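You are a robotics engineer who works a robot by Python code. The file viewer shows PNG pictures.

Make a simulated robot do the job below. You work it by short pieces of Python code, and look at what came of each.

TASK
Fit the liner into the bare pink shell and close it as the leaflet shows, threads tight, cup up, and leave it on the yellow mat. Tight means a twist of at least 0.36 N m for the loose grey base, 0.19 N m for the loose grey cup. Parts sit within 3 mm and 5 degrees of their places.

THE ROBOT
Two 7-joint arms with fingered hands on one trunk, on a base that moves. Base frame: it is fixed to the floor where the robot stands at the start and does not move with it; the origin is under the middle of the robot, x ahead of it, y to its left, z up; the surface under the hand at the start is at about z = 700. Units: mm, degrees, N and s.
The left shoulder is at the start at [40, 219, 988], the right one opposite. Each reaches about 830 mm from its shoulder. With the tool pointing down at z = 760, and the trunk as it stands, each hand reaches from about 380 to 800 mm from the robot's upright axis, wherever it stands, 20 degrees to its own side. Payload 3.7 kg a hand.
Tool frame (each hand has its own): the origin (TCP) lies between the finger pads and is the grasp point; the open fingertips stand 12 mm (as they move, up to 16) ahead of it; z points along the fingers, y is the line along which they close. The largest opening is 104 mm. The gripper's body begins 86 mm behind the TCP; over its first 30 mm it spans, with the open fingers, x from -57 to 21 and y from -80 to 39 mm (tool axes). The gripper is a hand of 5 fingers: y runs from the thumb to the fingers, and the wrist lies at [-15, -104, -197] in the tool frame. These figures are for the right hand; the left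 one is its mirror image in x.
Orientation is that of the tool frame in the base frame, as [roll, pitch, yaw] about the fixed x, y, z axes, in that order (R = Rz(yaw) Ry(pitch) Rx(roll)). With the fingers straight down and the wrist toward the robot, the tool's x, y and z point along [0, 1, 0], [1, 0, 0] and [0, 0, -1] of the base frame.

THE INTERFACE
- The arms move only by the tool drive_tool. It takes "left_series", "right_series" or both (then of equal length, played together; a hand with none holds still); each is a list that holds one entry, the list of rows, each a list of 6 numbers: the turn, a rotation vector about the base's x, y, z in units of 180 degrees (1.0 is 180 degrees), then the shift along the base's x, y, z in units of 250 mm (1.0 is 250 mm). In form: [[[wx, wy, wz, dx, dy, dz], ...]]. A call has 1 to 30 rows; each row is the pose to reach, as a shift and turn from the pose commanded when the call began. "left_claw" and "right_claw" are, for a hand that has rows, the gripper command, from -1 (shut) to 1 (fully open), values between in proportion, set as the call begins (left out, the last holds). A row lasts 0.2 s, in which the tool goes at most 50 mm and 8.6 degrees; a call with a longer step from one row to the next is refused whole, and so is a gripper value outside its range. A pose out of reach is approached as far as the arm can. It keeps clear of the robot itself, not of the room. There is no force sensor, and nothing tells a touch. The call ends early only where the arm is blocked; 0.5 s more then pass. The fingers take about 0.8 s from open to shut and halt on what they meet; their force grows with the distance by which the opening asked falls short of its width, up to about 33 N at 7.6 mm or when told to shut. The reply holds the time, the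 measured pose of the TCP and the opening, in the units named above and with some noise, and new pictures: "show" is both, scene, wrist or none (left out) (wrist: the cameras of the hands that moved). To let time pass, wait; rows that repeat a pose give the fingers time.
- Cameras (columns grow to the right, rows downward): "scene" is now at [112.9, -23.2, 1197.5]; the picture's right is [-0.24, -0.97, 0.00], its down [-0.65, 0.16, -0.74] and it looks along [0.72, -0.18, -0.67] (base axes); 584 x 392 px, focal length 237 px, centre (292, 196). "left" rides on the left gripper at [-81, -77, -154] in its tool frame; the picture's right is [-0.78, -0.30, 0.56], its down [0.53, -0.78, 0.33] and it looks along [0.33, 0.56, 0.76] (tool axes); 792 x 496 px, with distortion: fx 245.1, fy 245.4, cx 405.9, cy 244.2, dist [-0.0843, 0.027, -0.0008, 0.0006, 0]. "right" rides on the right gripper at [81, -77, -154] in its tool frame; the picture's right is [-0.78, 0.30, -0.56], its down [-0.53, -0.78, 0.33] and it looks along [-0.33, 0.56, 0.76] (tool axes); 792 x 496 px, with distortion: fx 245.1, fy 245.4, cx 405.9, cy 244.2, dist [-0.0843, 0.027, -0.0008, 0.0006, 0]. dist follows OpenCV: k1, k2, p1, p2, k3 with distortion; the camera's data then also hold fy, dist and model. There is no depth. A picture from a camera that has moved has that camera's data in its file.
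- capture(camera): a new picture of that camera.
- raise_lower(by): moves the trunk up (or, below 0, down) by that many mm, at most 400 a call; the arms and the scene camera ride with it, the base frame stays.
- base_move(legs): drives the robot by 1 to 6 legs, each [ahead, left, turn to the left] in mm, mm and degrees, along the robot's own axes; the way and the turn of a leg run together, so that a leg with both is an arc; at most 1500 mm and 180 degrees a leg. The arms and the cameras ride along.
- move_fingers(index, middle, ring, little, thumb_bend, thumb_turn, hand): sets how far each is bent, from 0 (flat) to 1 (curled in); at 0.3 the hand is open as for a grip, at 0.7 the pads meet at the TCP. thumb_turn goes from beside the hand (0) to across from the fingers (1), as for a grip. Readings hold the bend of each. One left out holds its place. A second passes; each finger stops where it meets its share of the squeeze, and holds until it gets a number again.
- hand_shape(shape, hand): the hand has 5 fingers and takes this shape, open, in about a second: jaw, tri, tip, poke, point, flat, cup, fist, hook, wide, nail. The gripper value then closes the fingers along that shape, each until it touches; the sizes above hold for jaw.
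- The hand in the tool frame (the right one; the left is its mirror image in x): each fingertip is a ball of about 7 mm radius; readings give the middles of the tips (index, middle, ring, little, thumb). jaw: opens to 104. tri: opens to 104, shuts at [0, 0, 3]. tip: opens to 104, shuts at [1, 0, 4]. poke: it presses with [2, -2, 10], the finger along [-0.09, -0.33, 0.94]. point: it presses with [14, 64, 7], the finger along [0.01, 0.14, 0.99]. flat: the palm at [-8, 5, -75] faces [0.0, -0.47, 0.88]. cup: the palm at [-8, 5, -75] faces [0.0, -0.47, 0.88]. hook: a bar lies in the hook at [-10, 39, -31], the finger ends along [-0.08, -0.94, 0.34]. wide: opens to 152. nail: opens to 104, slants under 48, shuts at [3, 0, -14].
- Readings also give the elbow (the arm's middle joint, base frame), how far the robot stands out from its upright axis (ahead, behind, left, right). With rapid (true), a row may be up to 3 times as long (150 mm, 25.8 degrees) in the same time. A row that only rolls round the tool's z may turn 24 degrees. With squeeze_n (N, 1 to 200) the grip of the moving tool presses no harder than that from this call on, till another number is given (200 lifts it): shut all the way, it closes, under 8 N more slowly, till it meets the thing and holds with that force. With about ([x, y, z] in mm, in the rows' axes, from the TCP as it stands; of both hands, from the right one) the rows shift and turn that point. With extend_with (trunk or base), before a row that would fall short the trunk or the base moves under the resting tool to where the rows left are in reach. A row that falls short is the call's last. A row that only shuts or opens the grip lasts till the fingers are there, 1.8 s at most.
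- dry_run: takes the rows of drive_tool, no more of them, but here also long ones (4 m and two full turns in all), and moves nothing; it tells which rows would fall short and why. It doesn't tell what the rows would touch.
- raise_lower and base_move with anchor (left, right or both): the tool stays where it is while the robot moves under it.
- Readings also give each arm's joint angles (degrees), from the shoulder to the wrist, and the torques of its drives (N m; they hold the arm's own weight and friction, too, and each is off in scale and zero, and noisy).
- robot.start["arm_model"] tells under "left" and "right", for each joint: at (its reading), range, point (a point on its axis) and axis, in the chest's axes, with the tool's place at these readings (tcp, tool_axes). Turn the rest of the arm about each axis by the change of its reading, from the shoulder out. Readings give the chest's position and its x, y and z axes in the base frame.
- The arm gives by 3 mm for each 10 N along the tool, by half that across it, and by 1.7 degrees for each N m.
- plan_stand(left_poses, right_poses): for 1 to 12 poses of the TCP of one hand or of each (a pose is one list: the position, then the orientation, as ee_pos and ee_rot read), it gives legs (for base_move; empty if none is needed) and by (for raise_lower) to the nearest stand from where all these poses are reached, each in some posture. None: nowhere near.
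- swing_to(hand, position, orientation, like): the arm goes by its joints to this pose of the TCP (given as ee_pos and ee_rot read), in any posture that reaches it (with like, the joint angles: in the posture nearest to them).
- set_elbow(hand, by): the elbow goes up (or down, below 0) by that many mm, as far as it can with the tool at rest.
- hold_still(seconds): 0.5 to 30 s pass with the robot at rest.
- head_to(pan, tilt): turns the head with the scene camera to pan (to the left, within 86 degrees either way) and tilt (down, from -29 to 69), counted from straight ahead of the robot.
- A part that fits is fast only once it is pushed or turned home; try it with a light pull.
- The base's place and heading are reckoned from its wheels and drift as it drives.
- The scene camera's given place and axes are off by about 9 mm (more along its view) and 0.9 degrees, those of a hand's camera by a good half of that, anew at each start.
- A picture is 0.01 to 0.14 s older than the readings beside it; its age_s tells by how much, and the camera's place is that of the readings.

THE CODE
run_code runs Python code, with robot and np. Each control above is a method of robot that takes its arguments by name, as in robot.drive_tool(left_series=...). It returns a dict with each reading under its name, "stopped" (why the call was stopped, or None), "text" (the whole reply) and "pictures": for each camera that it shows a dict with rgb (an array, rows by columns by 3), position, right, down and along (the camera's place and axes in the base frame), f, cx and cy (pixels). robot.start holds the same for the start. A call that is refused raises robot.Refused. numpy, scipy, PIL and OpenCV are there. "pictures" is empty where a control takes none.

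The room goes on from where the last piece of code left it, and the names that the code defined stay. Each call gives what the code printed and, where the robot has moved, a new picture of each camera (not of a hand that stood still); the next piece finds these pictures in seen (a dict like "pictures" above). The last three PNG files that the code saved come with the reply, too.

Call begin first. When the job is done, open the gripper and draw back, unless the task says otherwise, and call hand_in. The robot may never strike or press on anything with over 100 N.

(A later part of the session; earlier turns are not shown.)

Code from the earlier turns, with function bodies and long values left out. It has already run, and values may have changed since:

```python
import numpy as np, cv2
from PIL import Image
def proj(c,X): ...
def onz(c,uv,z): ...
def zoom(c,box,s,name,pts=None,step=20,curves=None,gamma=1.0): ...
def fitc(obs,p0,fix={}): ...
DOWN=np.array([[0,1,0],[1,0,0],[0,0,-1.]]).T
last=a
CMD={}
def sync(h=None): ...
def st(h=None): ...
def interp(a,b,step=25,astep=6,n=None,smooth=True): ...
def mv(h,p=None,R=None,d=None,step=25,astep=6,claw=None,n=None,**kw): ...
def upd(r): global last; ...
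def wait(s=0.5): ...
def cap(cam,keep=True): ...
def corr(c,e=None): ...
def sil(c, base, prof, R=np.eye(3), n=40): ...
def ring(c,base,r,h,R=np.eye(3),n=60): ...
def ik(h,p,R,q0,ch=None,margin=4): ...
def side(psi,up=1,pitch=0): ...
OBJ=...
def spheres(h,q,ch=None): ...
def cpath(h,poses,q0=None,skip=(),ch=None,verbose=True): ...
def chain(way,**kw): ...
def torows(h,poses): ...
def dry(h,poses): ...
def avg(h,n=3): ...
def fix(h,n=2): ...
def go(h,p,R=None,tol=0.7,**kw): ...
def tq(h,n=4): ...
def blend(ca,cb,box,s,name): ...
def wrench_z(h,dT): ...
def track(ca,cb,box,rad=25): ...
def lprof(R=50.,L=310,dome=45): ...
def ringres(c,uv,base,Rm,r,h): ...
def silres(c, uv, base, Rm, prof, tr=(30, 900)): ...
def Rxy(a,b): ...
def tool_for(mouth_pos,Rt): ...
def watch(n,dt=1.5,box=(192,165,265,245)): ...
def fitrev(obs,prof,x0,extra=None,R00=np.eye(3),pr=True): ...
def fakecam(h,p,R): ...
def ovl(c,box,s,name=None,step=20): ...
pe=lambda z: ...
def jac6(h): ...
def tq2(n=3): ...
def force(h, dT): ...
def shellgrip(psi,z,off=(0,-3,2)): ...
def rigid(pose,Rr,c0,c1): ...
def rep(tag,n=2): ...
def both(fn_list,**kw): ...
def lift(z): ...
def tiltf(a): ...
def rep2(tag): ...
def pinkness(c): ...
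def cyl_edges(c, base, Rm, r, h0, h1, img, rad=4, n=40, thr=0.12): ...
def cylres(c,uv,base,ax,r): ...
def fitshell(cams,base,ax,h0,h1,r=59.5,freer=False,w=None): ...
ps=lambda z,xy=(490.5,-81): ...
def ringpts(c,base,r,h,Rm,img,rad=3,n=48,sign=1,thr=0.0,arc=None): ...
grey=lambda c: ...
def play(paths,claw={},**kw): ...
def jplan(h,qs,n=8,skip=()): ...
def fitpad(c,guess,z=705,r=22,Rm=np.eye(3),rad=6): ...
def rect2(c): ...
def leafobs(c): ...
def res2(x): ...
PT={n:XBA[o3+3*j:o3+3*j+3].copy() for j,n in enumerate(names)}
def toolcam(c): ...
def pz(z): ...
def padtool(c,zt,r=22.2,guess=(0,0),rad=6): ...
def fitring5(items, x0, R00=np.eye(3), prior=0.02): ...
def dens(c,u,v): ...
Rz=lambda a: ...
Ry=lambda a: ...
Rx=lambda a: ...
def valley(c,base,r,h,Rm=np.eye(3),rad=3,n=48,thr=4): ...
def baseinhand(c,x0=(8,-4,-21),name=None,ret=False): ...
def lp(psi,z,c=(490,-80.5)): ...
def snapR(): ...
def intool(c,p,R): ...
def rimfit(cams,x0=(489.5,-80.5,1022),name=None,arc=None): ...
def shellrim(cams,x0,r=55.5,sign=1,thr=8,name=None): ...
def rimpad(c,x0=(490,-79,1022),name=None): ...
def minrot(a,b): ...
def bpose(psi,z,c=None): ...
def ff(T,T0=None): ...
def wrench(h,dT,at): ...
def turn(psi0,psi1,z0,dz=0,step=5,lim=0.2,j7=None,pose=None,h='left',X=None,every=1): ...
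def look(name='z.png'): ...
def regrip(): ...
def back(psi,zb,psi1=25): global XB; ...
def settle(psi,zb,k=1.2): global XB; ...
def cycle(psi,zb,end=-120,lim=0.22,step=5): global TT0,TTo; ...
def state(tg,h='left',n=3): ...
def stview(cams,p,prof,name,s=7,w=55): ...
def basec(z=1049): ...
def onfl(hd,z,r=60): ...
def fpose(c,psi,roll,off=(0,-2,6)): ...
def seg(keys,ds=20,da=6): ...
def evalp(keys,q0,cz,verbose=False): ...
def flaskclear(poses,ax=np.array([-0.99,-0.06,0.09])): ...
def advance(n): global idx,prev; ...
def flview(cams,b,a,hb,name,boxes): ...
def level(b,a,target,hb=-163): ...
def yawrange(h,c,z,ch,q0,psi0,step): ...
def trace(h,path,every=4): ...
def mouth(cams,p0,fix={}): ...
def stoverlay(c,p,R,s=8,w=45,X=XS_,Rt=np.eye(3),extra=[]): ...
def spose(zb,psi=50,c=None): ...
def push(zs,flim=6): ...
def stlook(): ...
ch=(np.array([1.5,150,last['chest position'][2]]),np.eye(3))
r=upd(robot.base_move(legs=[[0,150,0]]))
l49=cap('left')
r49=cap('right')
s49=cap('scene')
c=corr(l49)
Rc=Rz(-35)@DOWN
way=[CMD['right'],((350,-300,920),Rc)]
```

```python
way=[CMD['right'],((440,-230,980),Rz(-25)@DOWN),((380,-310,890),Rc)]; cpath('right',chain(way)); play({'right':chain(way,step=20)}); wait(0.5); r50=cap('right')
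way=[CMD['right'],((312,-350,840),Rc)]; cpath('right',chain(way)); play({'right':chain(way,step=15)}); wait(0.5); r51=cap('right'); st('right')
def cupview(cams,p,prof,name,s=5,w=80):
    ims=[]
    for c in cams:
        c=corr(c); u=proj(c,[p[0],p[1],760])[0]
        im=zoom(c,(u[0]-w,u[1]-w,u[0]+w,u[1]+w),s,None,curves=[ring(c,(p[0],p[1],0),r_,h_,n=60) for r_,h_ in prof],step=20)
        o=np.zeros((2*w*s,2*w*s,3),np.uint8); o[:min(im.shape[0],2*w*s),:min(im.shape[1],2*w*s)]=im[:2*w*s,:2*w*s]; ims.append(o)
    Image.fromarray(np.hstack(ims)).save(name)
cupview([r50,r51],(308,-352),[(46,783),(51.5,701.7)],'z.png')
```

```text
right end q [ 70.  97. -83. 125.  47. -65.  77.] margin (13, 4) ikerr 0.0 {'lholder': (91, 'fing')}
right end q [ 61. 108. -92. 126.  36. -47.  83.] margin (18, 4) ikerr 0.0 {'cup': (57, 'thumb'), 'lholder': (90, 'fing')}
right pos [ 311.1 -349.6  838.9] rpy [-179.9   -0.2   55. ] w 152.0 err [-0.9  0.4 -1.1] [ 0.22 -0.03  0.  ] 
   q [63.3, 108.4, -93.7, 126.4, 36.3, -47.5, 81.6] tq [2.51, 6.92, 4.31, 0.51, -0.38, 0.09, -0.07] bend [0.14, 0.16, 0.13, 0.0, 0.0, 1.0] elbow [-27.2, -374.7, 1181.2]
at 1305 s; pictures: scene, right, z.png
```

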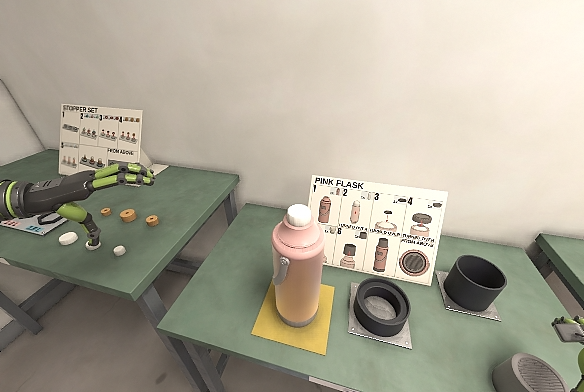

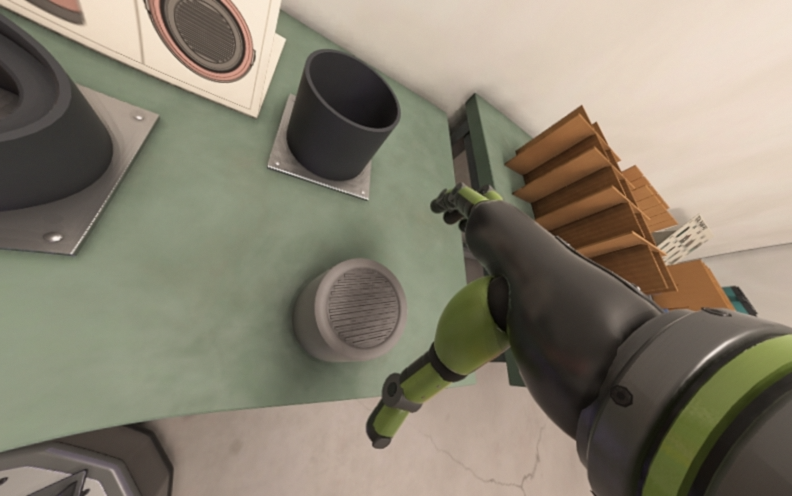

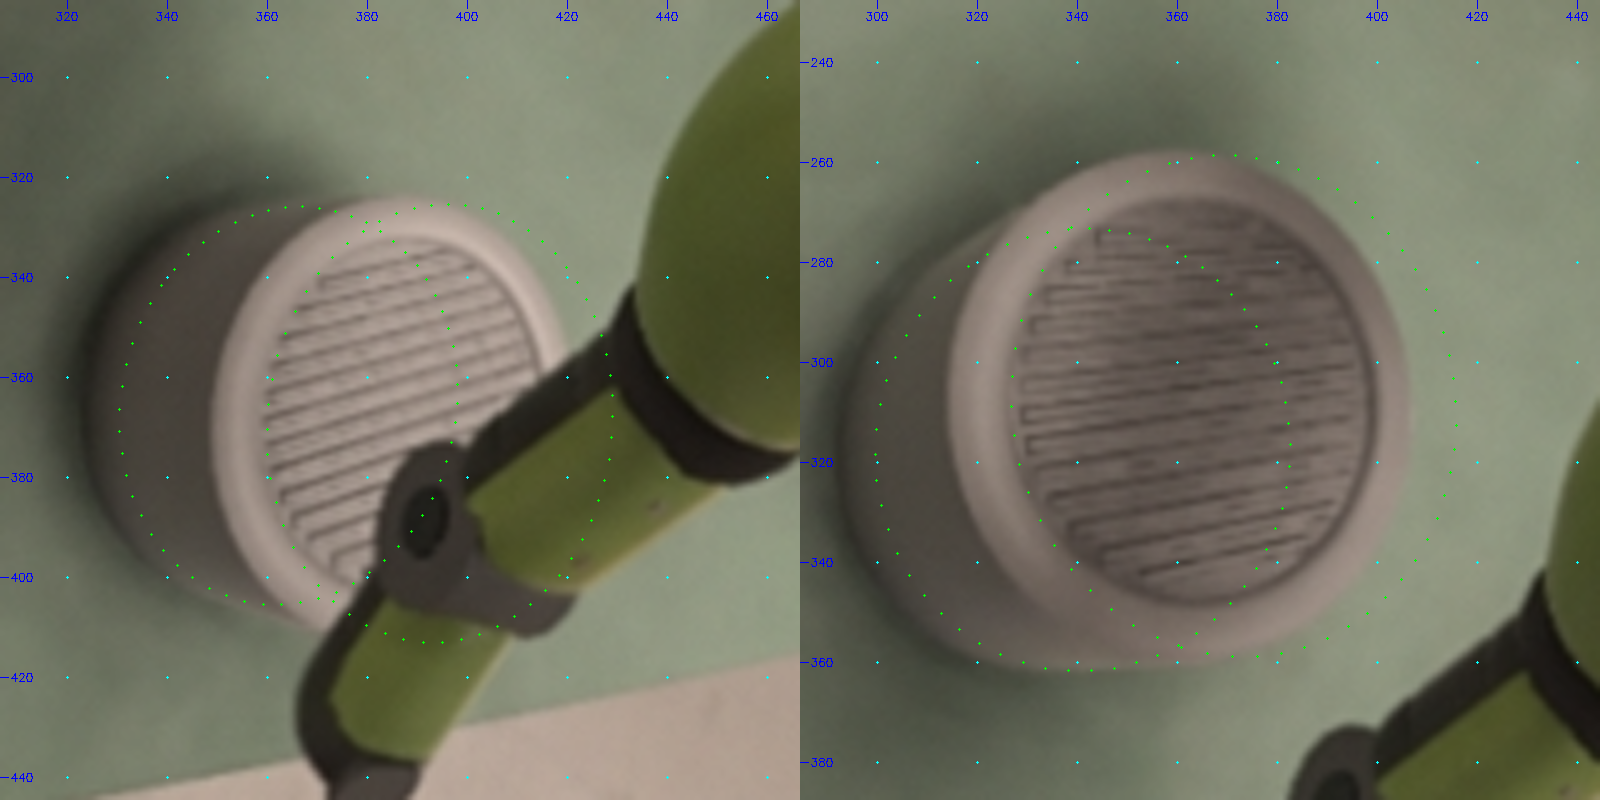

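```python
cA,cB=corr(r50),corr(r51)
inner=[(cA,[(387,331.5),(398,334),(409,344),(415,358),(370,338),(362,352),(358.5,370),(361,387),(372,400)]),(cB,[(363,267),(380,271),(394,286),(399.5,308),(395,330),(381,344.5),(364,349),(346,342),(331,325),(326,304),(331,283),(345,270)])]
pi_,rms=fitc(inner,[312,-343,780,38]); print('inner',pi_,rms)
outer=[(cA,[(349,370),(352,350),(360,336),(372,326.5),(388,323.7),(403,328),(415,340),(352,391),(361,405)]),(cB,[(314,305),(318,285),(329,269),(345,259.5),(362,257.3),(381,263),(398,279),(406.5,305),(403,332),(390,351),(372,360),(318,329),(329,347)])]
po,rms=fitc(outer,[*pi_[:2],776,47]); print('outer',po,rms)
bot=[(cA,[(323,367),(325,350),(333,335),(346,325),(327,385),(338,398)]),(cB,[(292,315),(295,297),(304,283),(295,335),(305,350),(320,360)])]
pb,rms=fitc(bot,[*pi_[:2],701.7,51],fix={2:701.7}); print('bottom',pb,rms)
pb2,rms=fitc(bot,[*po[:2],701.7,51],fix={0:po[0],1:po[1],2:701.7}); print('bottom',pb2,rms)
cupview([r50,r51],po[:2],[(pi_[3],pi_[2]),(po[3],po[2]),(pb2[3],701.7)],'z.png')
```

```text
inner [ 310.42 -345.36  776.18   38.17] 0.6771931400861235
outer [ 310.14 -346.3   772.68   48.67] 0.4171565148407599
bottom [ 312.53 -348.57  701.7    56.25] 0.7637129977271147
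bottom [ 310.14 -346.3   701.7    54.19] 1.5979754272461748
at 1305 s; pictures: z.png
```

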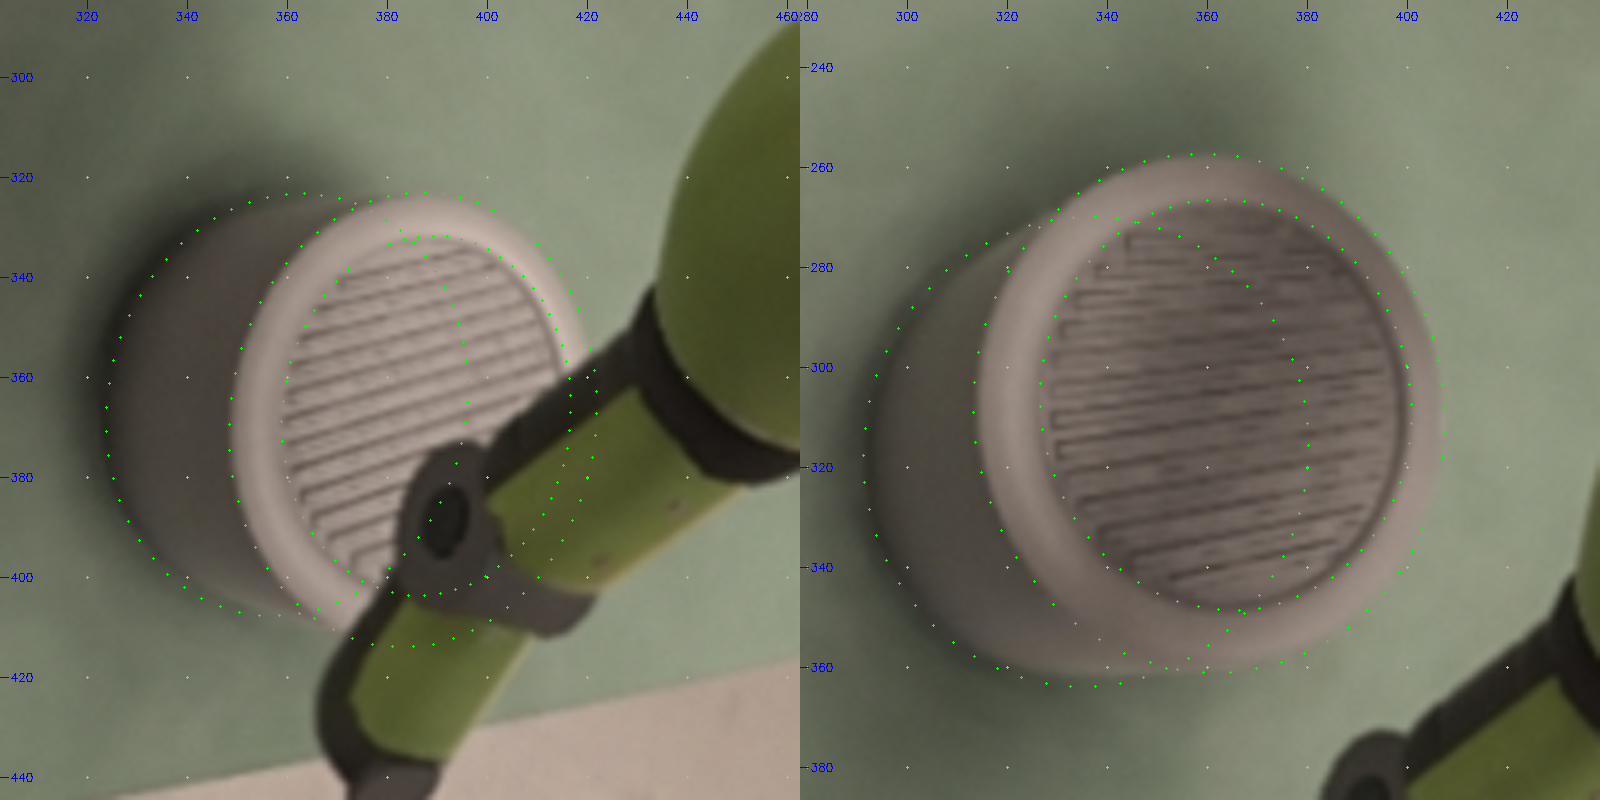

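```python
CC=np.array([310.2,-346.0,0]); OBJ['cup']=(310.2,-346,53,700,777)
pg=CC-Rc@np.array([-7,-1.5,0])
mv('right',pg+[0,0,800],Rc,step=12,claw=0.7,squeeze_n=200); go('right',pg+[0,0,800],Rc); print(last['right_width'])
mv('right',pg+[0,0,761],Rc,step=8); wait(0.5); st('right'); print(last['right_fingertips']); r52=cap('right')
mv('right',n=1,claw=0.48); print(last['right_width'],last['right_fingertips']); r53=cap('right'); print(track(r52,r53,(375,255,430,310),10))
upd(robot.move_fingers(hand='right',index=0.65,middle=0.65,ring=0.65,thumb_bend=0.65)); wait(0.5)
print(last['right_width'],last['right_fingertips'],last['right_bend']); st('right'); r54=cap('right')
Image.fromarray(np.hstack([zoom(c,(300,190,500,410),3.5,None) for c in (r52,r54)])).save('z.png')
```

```text
128.8
right pos [ 313.6 -341.1  759.8] rpy [179.8   0.2  55.1] w 128.8 err [-1.84  0.03 -1.2 ] [-0.28 -0.05  0.1 ] 
   q [60.1, 98.0, -104.8, 119.6, 17.3, -44.9, 100.1] tq [3.69, 8.26, 3.72, 1.19, -0.35, -0.28, -0.05] bend [0.23, 0.23, 0.22, 0.14, 0.0, 1.0] elbow [18.6, -382.9, 1150.2]
[[5.8, 71.1, -5.5], [-10.7, 71.5, -3.7], [-27.9, 72.3, -7.8], [-43.1, 70.1, -27.6], [0.2, -71.5, -6.5]]
115.2 [[6.0, 60.2, -0.1], [-11.2, 62.0, 2.0], [-27.5, 64.3, -2.1], [-43.4, 60.4, -21.9], [0.3, -60.7, 0.0]]
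[-0.21  0.04  1.  ]
89.5 [[7.2, 51.9, 3.3], [-15.3, 50.2, 5.4], [-31.9, 40.2, 2.5], [-45.2, 59.8, -21.2], [5.7, -52.1, 3.0]] [0.36, 0.36, 0.44, 0.26, 0.35, 0.96]
right pos [ 314.9 -341.4  762.3] rpy [179.9   0.2  55.1] w 89.5 err [-0.54 -0.27  1.3 ] [-0.22  0.03  0.1 ] 
   q [60.1, 98.2, -104.5, 119.7, 17.9, -44.8, 99.5] tq [2.69, 6.18, 2.86, 0.77, -0.15, -0.04, -0.01] bend [0.36, 0.36, 0.44, 0.26, 0.35, 0.96] elbow [17.5, -383.6, 1152.9]
at 1316 s; pictures: scene, right, z.png
```

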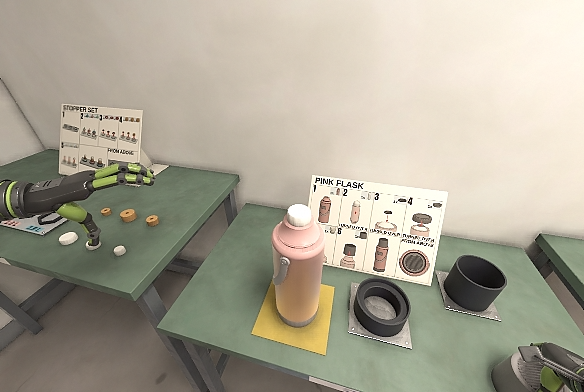

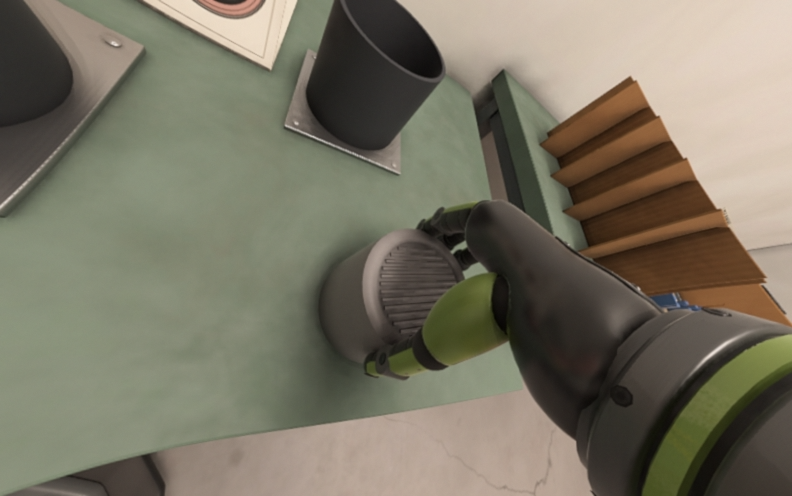

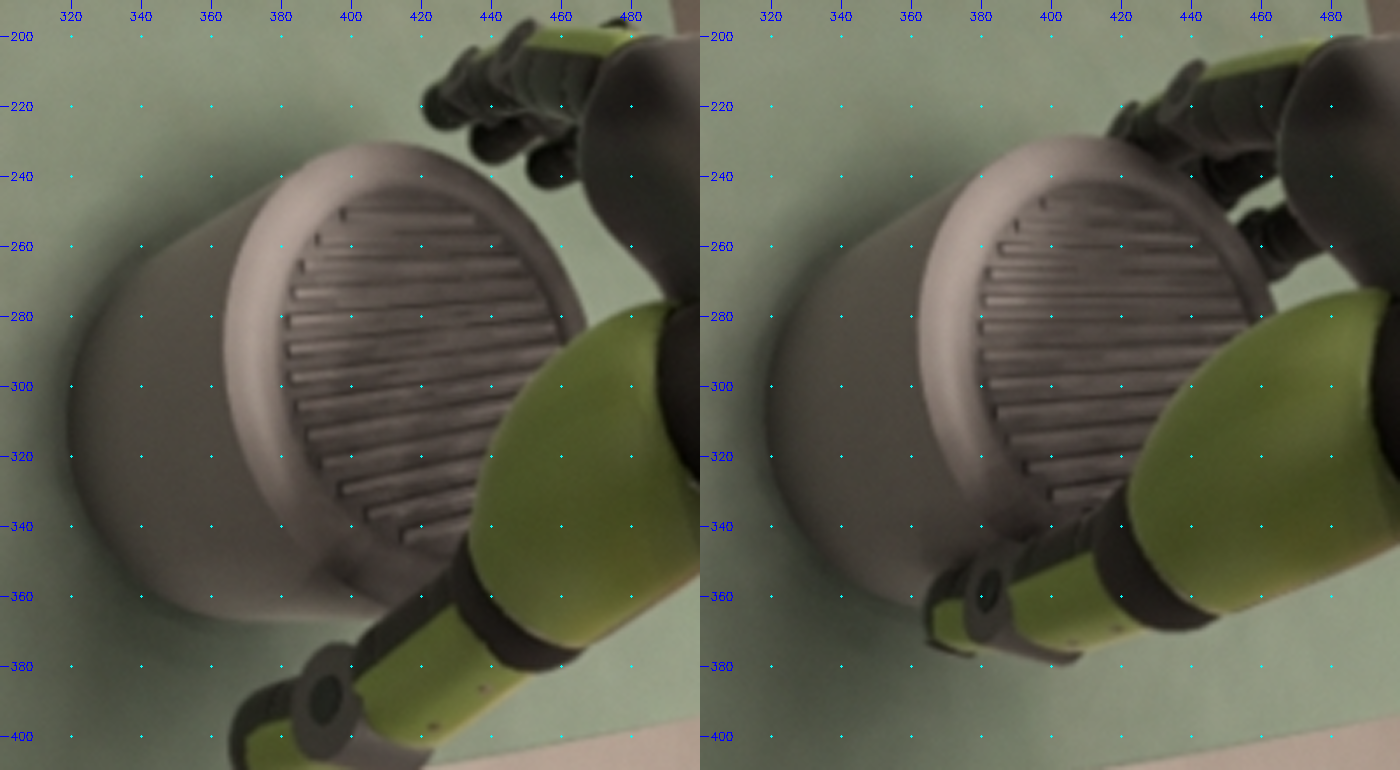

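```python
mv('right',d=[0,0,14],step=4); wait(0.5); r55=cap('right'); print(track(r54,r55,(365,240,425,320),10),last['right_fingertips'])
mv('right',d=[10,0,90],step=15); wait(0.5); r55=cap('right'); print(track(r54,r55,(365,240,425,320),10),last['right_fingertips'])
del OBJ['cup']; OBJ['flask']=(500,154,62,700,1063)
way=[CMD['right'],((420,-260,980),Rz(-15)@DOWN),((480,-120,1100),Rz(20)@DOWN),((500,10,1165),Rz(50)@DOWN)]
cpath('right',chain(way)); play({'right':chain(way,step=22)}); wait(0.5); st('right'); r56=cap('right'); print(track(r54,r56,(365,240,425,320),10),last['right_fingertips'])
```

```text
[-0.44 -0.16  1.  ] [[7.2, 51.9, 3.3], [-15.3, 50.2, 5.4], [-31.9, 40.2, 2.5], [-45.2, 59.8, -21.2], [5.7, -52.1, 3.0]]
[-0.53  0.07  0.99] [[7.2, 51.9, 3.3], [-15.3, 50.2, 5.4], [-31.9, 40.2, 2.5], [-45.2, 59.8, -21.2], [5.7, -52.1, 3.0]]
right end q [ 98.  41. -60.  90.  95. -88.   3.] margin (16, 4) ikerr 0.0 {}
right pos [ 499.5    9.7 1163.4] rpy [-180.     0.3  139.7] w 88.7 err [-0.5 -0.3 -1.6] [-0.19 -0.23 -0.3 ] 
   q [98.4, 41.5, -59.6, 91.3, 95.3, -88.5, 4.0] tq [15.39, -0.66, 4.74, -0.68, -0.02, 0.89, 0.03] bend [0.36, 0.36, 0.44, 0.26, 0.35, 0.96] elbow [289.4, -263.5, 1188.5]
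[-1.08 -0.38  0.84] [[7.8, 52.0, 3.4], [-15.3, 50.2, 5.4], [-31.9, 40.2, 2.5], [-45.2, 59.8, -21.2], [6.7, -51.9, 3.3]]
at 1327 s; pictures: scene, right
```

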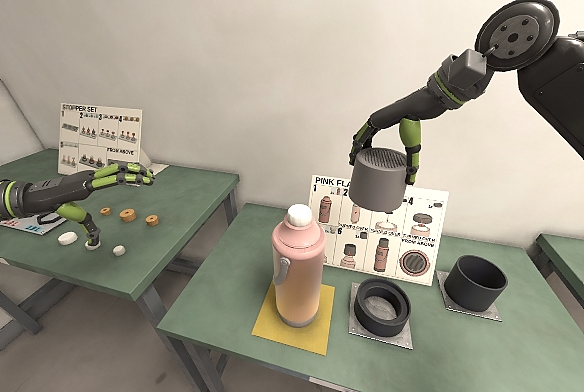

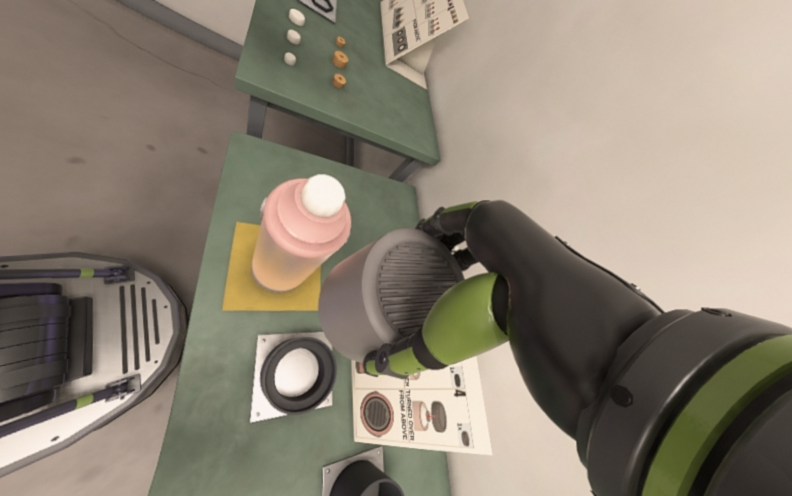

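```python
FC=np.array([500.0,154.0,0])
def lgrip(psi,z,off=(0,-1,2)):
    R=side(psi,-1); return FC+[0,0,z]-R@np.array(off,float),R
g=lgrip(-45,928); pre=(g[0]-g[1][:,2]*90,g[1]); pre2=(g[0]-g[1][:,2]*110+[0,110,25],g[1])
qg,e=ik('left',*g,[35,29,-78,112,130,68,-2]); qp,e1=ik('left',*pre,qg); qp2,e2=ik('left',*pre2,qp); print(np.round([qg,qp,qp2]),e,e1,e2)
path=jplan('left',[qp2],n=12)
def trace(h,path,every=4):
    q=np.array(last[h+'_joint angles']); cy=last['chest position'][1]
    for k,(p,R) in enumerate(path):
        q,e=ik(h,p,R,q); S=[(s[0][0]-s[1],s[2]) for s in spheres(h,q) if s[2] not in('upper',) and s[0][2]+s[1]>980 and abs(s[0][1]-cy)<170+s[1]]
        if k%every==0 or k==len(path)-1: print(k,np.round(p),np.round(q),round(e,3),[(round(v),n) for v,n in sorted(S)[:1]])
trace('left',path); print(dry('left',path[1::2]))
```

```text
[[ 36.  28. -77. 113. 132.  69.  -4.]
 [ 29.  42. -79. 127. 126.  72.  -0.]
 [ 27.  70. -75. 135. 124.  62.  18.]] 2.8659684887511177e-06 4.184566401752451e-06 0.0003597974608404437
[[505, 375, 940], [422, 344, 953]]
   {'flask': (113, 'thumb')}
left end q [-13.  55. -28. 135. 127.  42.   0.] margin (9, 4) ikerr 0.0 {}
0 [ 476.  474. 1060.] [ 51.  78. -43.  89. 151. -59. -68.] 0.0 []
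4 [ 500.  436. 1006.] [ 47.  77. -49.  97. 147. -38. -53.] 0.0 []
8 [508. 400. 963.] [ 44.  76. -56. 105. 144. -17. -40.] 0.0 []
12 [501. 368. 936.] [ 35.  74. -55. 113. 148.   3. -34.] 0.0 []
16 [481. 345. 929.] [ 15.  68. -42. 121. 143.  19. -24.] 0.0 []
20 [459. 337. 934.] [  2.  63. -35. 127. 137.  30. -14.] 0.0 []
24 [435. 340. 946.] [ -8.  58. -30. 133. 130.  38.  -4.] 0.0 []
26 [422. 344. 953.] [-13.  55. -28. 135. 127.  42.   0.] 0.0 []
every row is in reach
at 1327 s; pictures: scene
```

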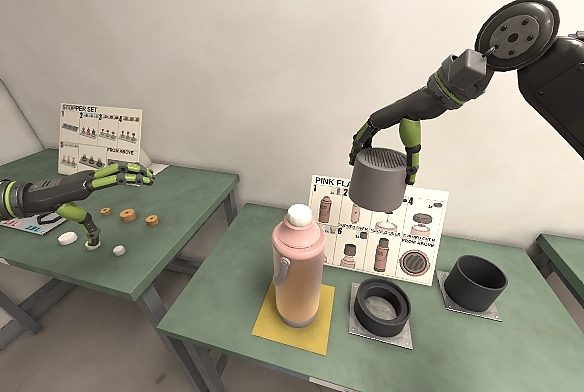

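```python
play({'left':path},{'left':1.0},squeeze_n=200); wait(0.5); st('left'); print(last['chest position'])
cpath('left',chain([CMD['left'],pre,g]),skip=('flask',)); cpath('left',chain([CMD['left'],pre]))
```

```text
left pos [422.5 343.  952.3] rpy [-178.9   89.5  135.8] w 151.7 err [ 0.83 -1.   -0.61] [ 0.34  0.35 -0.29] 
   q [-3.4, 62.9, -40.5, 135.5, 124.7, 49.4, 7.8] tq [3.95, 8.56, 4.14, 5.74, -0.85, 0.48, -0.15] bend [0.14, 0.16, 0.13, 0.0, 0.0, 1.0] elbow [44.0, 648.9, 988.4]
[1.2, 150.6, 1144.0]
left end q [ 17.  21. -56. 113. 127.  54. -18.] margin (9, 4) ikerr 0.0 {'table': (94, 'upper'), 'flask': (57, 'wrist')}
left end q [  6.  35. -54. 127. 123.  55. -13.] margin (9, 4) ikerr 0.0 {'flask': (52, 'thumb')}
at 1334 s; pictures: scene, left
```

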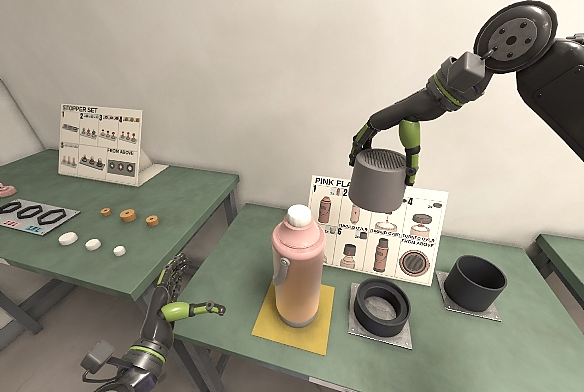

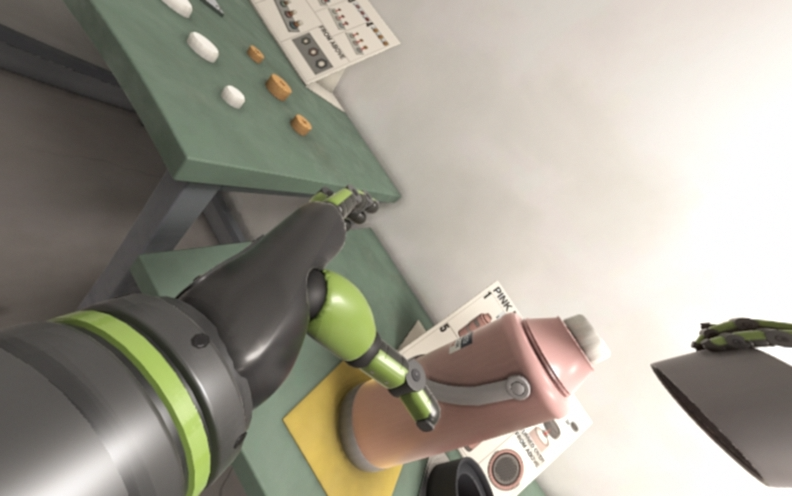

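```python
play({'left':interp(CMD['left'],pre,step=15)}); go('left',*pre); st('left')
l57=cap('left'); r57=cap('right'); s57=cap('scene')
b2,a2,E=fitshell([corr(r57),corr(l57),corr(s57)],(500,154,865.4),(0,0,1),-120,110,r=59.7); print(b2+a2*63)
c=corr(r57); u=proj(c,[500,154,1040])[0]; FC_=b2
Image.fromarray(np.hstack([zoom(c,(u[0]-70,u[1]-70,u[0]+70,u[1]+70),5,None,curves=[ring(c,(500,154,0),22.8,1061.5),ring(c,(500,154,0),46,1005)])[:690],zoom(corr(l57),(400,220,630,450),3,None,curves=[sil(corr(l57),(500,154,0),[(59.7,740),(59.7,975)]),ring(corr(l57),(500,154,0),46,1005),ring(corr(l57),(500,154,0),32,1040)])[:690]])).save('z.png')
```

```text
left pos [438.7 219.  926.6] rpy [71.4 89.8 26.5] w 151.7 err [ 3.05 -0.76 -1.4 ] [ 0.09 -0.18  0.1 ] 
   q [6.2, 34.4, -53.4, 126.9, 122.7, 54.5, -12.8] tq [4.69, 2.63, 2.9, 6.96, -0.99, -0.06, -0.14] bend [0.14, 0.16, 0.13, 0.0, 0.0, 1.0] elbow [78.8, 535.0, 877.3]
shell fit [501.21 154.85 865.39] [-0.03 -0.01  1.  ] r 59.7 [('right', 27, 0.41), ('left', 25, 0.97), ('scene', 30, 0.53)]
[499.52 154.1  928.37]
at 1341 s; pictures: scene, left, z.png
```

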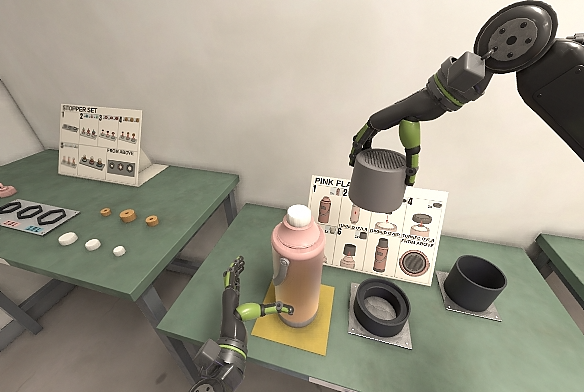

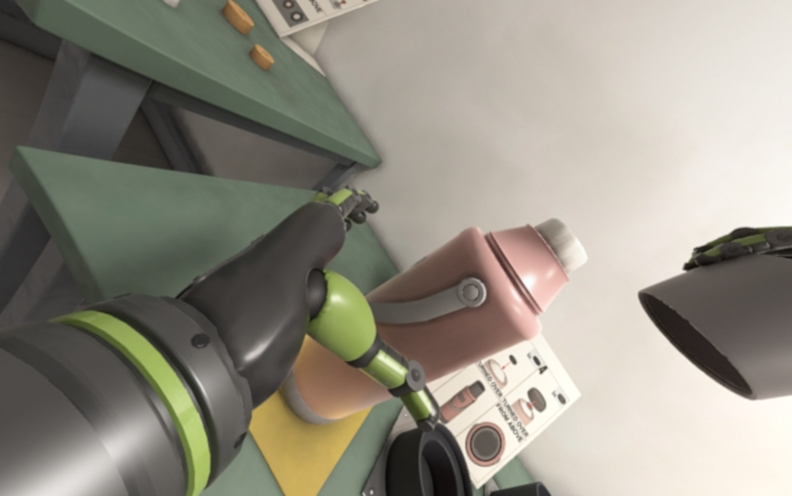

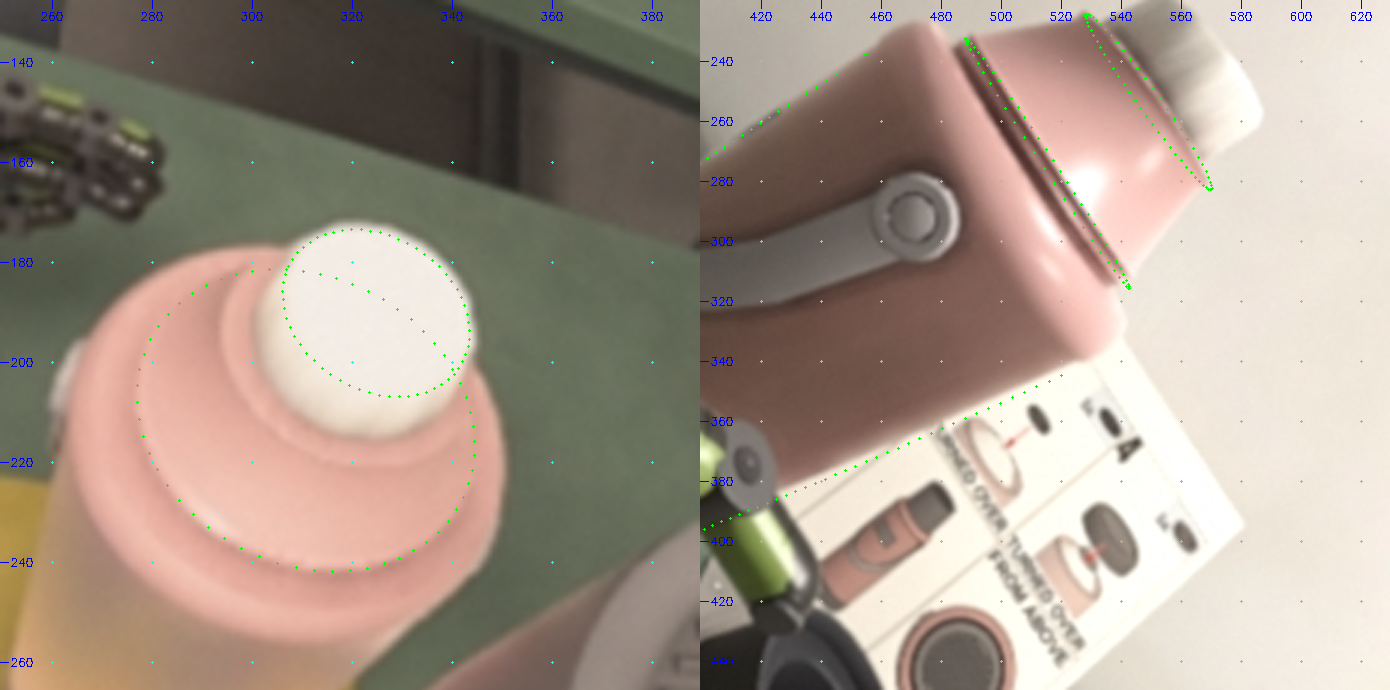

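```python
FC=np.array([500.5,154.5,0]); g=lgrip(-45,928,(0,-1.5,4)); tb=(275,170,350,245)
fix('left',2); mv('left',g[0]-g[1][:,2]*30,g[1],step=12); go('left',g[0]-g[1][:,2]*15,g[1]); mv('left',*g,step=5); wait(0.5); st('left')
r=cap('right'); print(track(r57,r,tb,8)); Tl1=tq('left',2)
mv('left',n=1,claw=0.82); r=cap('right'); print(track(r57,r,tb,8),last['left_width'])
mv('left',n=1,claw=-1,squeeze_n=6); wait(1); r=cap('right'); print(track(r57,r,tb,12),last['left_width'],last['left_fingertips'],force('left',tq('left',2)-Tl1))
mv('left',n=1,claw=-1,squeeze_n=200); wait(1)
upd(robot.move_fingers(hand='left',little=last['left_bend'][3]-0.02)); print(last['left_width'],last['left_fingertips'],last['left_bend'])
r58=cap('right'); l58=cap('left'); s58=cap('scene'); print(track(r57,r58,tb,12),track(s57,s58,(272,200,328,255),6),track(s57,s58,(285,315,320,332),6),force('left',tq('left',2)-Tl1)); st('left')
```

```text
left pos [498.4 158.6 928.2] rpy [92.8 89.7 47.3] w 151.7 err [-0.33  0.21  0.2 ] [ 0.22 -0.2  -0.5 ] 
   q [16.6, 21.4, -55.0, 113.9, 127.4, 53.2, -18.2] tq [7.55, -0.04, 2.86, 6.79, -0.88, -0.08, -0.22] bend [0.14, 0.16, 0.13, 0.0, 0.0, 1.0] elbow [135.0, 470.0, 861.5]
[-0.11 -0.13  1.  ]
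[ 0.21 -0.41  0.99] 139.3
[0.35 9.71 0.95] 117.5 [[-6.0, 56.8, 2.7], [11.1, 55.4, 4.5], [27.8, 56.2, 1.1], [42.6, 56.2, -19.5], [-0.3, -75.2, -8.4]] [-1.14 -1.6  -0.74]
113.1 [[-6.0, 56.8, 2.7], [10.7, 55.8, 3.7], [27.1, 55.1, 1.3], [43.4, 59.2, -19.6], [0.5, -71.0, -5.0]] [0.32, 0.33, 0.33, 0.28, 0.1, 1.0]
[2.36 9.09 0.96] [ 4.93 -0.85  0.8 ] [ 2.22 -0.86  0.98] [-0.62 -1.4   0.56]
left pos [498.6 159.1 927.4] rpy [92.6 89.7 47.2] w 113.1 err [-0.13  0.71 -0.6 ] [ 0.22 -0.2  -0.4 ] 
   q [16.5, 21.4, -55.0, 113.9, 127.3, 53.2, -18.1] tq [7.43, -0.86, 2.47, 7.35, -0.84, -0.46, -0.12] bend [0.32, 0.33, 0.33, 0.28, 0.1, 1.0] elbow [135.2, 472.4, 861.2]
at 1359 s; pictures: scene, left
```

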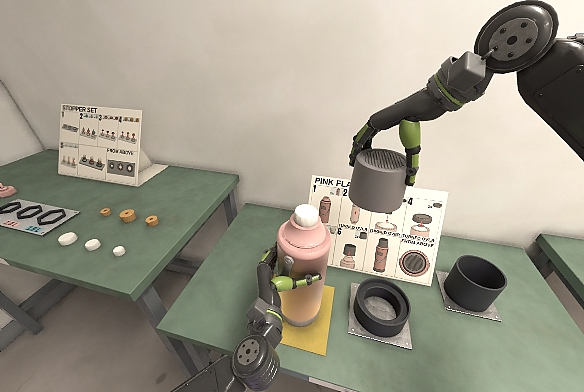

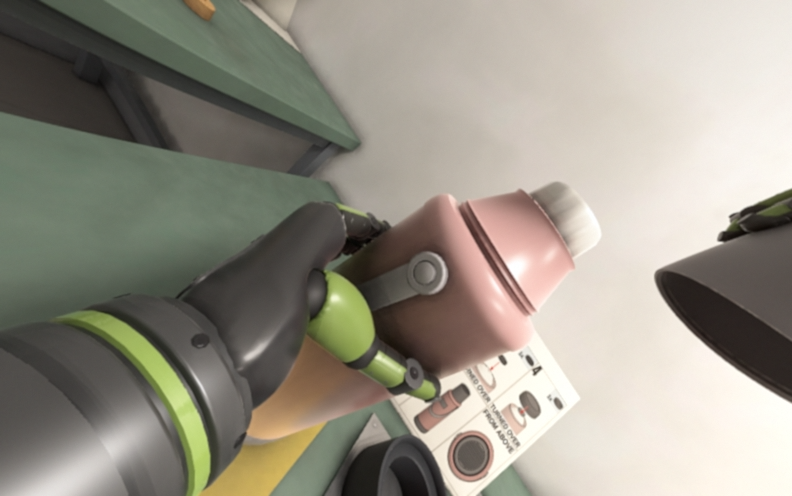

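```python
def topdisp(r):
    t=track(r57,r,tb,14); c=corr(r57); u0=proj(c,[500.5,154.5,1035])[0]
    return (onz(c,np.array([u0+t[:2]]),1035)[0]-np.array([500.5,154.5,1035]))[:2],t[2]
for it in range(3):
    r=cap('right'); d,qv=topdisp(r); print('top off',d,qv)
    if np.linalg.norm(d)<1.0: break
    Rr=minrot(np.r_[d,333]/np.linalg.norm(np.r_[d,333]),np.array([0,0,1.])); piv=np.array([500.5,154.5,702.4])
    tg=rigid(CMD['left'],Rr,piv,piv); mv('left',tg[0]-[0,0,0.6*np.linalg.norm(d)/6],tg[1],n=4); wait(0.5)
    print(force('left',tq('left',2)-Tl1),last['left_fingertips'])
r59=cap('right'); l59=cap('left'); s59=cap('scene'); print(topdisp(r59),track(s57,s59,(272,200,328,255),6),track(s57,s59,(285,315,320,332),6)); st('left')
Image.fromarray(np.hstack([zoom(c,(240,190,350,350),5,None) for c in (s57,s59)])).save('z.png')
```

```text
top off [  0.3  -13.05] 0.9617291688919067
[-0.88  1.09  0.51] [[-5.4, 56.1, 4.3], [11.9, 54.8, 3.4], [27.3, 55.8, 0.8], [43.4, 59.2, -19.6], [0.3, -71.4, -6.6]]
top off [ 1.11 -4.34] 0.9895290732383728
[-0.29  2.35 -2.44] [[-5.4, 56.1, 4.3], [11.4, 55.1, 4.7], [27.3, 55.8, 0.8], [43.4, 59.2, -19.6], [-0.6, -71.6, -6.3]]
top off [ 1.04 -0.25] 0.9941677451133728
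[-1.16  2.48 -3.27] [[-6.6, 55.0, 2.9], [11.4, 55.1, 4.7], [27.3, 55.8, 0.8], [43.4, 59.2, -19.6], [-0.6, -71.6, -6.3]]
(array([0.29, 0.53]), np.float64(0.9922400712966919)) [-0.12 -0.09  0.99] [ 1.26 -0.43  0.97]
left pos [497.5 170.2 926.7] rpy [-35.9  87.2 -81.2] w 113.0 err [ 0.41 -0.1   1.1 ] [ 0.27 -0.02 -0.29] 
   q [15.0, 22.7, -53.6, 113.8, 125.7, 51.2, -13.5] tq [5.39, 1.68, 3.0, 5.53, -0.43, 0.57, -0.15] bend [0.32, 0.33, 0.33, 0.28, 0.09, 1.0] elbow [127.7, 478.9, 860.9]
at 1366 s; pictures: scene, left, z.png
```

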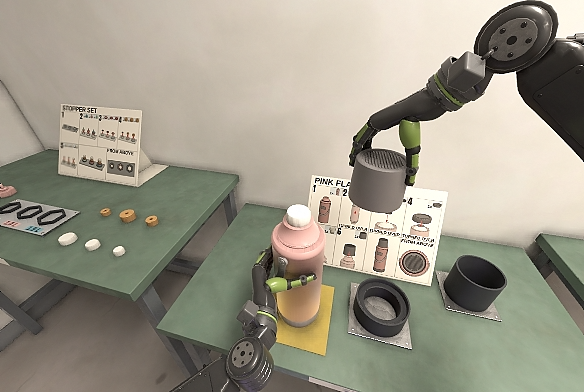

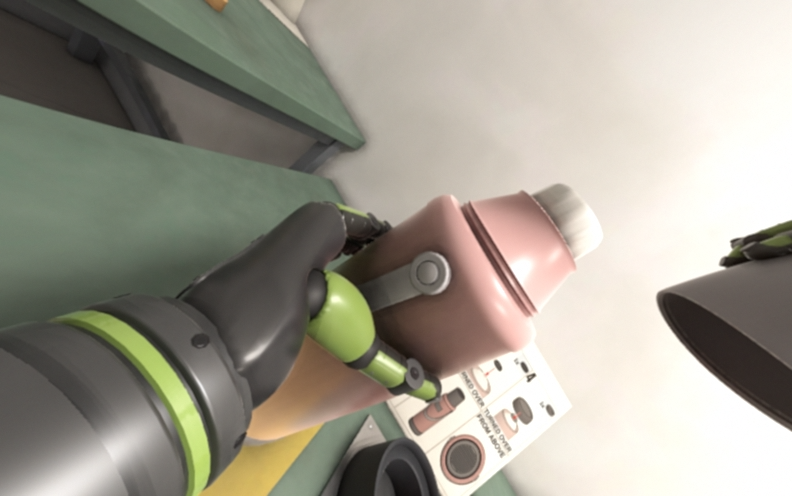

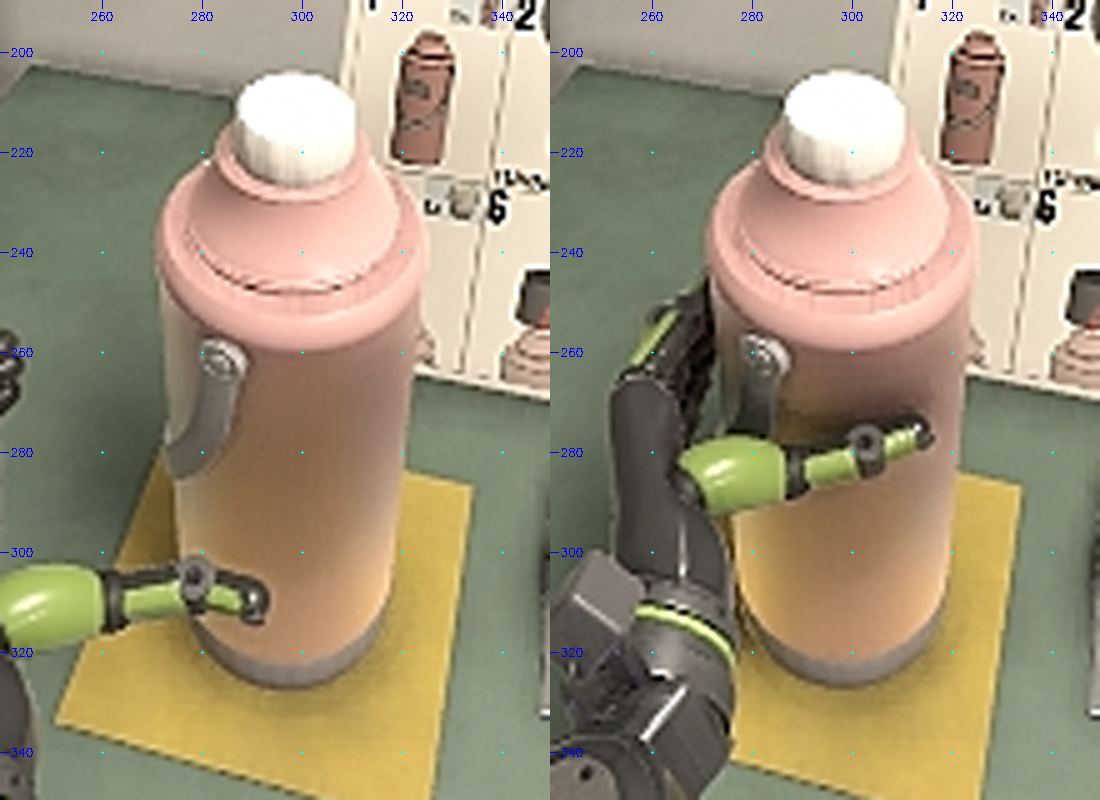

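```python
XC=np.array([-4.5,0,60.]); aC=np.array([0,0,-1.]); FCc=np.array([500.7,155.0])
def cpose(psi,z,c=None):
    c=FCc if c is None else c
    R=Rz(psi)@DOWN@minrot(aC,np.array([0,0,-1.])); return np.array([c[0],c[1],z])-R@XC,R
way=[CMD['right'],cpose(50,1100),cpose(-20,1085),cpose(50,1085),cpose(120,1085)]
cpath('right',chain(way)); cpath('right',chain(way+[cpose(120,1000)]+[cpose(p_,1000) for p_ in (60,0,-60)]),skip=('flask',))
OB=[]
for w in way[1:]:
    play({'right':interp(CMD['right'],w,step=15,astep=6)}); p,R=avg('right',1)
    if w is not way[1]: OB.append((cap('left'),cap('scene'),p,R))
st('right'); print(last['right_fingertips'],last['chest position'])
ims=[]
for c,s_,p,R in OB:
    c=corr(c); X=p+R@XC; u=proj(c,X)[0]; ims.append(zoom(c,(u[0]-80,u[1]-90,u[0]+110,u[1]+90),3,None,curves=[ring(c,X,52.5,0),ring(c,X,48.7,71)],gamma=0.7)[:530,:560])
Image.fromarray(np.hstack(ims)).save('z.png')
```

```text
right end q [  99.    6.  -59.   47.  112. -108.  -64.] margin (7, 6) ikerr 0.0 {'flask': (81, 'thumb')}
right end q [ 114.   -2. -101.   72.   88. -110.  128.] margin (4, 6) ikerr 0.0 {'flask': (99, 'wrist')}
right pos [ 495.   152.4 1144.9] rpy [ 179.8    0.3 -149.9] w 88.6 err [-1.8  -0.35 -0.1 ] [ 0.32 -0.16  0.1 ] 
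   q [100.1, 8.2, -63.5, 50.3, 117.0, -104.7, -63.6] tq [18.76, 0.82, 3.84, 0.69, 0.48, 0.32, 0.01] bend [0.36, 0.36, 0.44, 0.26, 0.35, 0.96] elbow [347.9, -92.9, 1208.7]
[[7.8, 52.0, 3.4], [-15.3, 50.2, 5.4], [-31.9, 40.2, 2.5], [-45.2, 59.8, -21.2], [6.7, -51.9, 3.3]] [1.7, 150.2, 1144.2]
at 1381 s; pictures: scene, right, z.png
```

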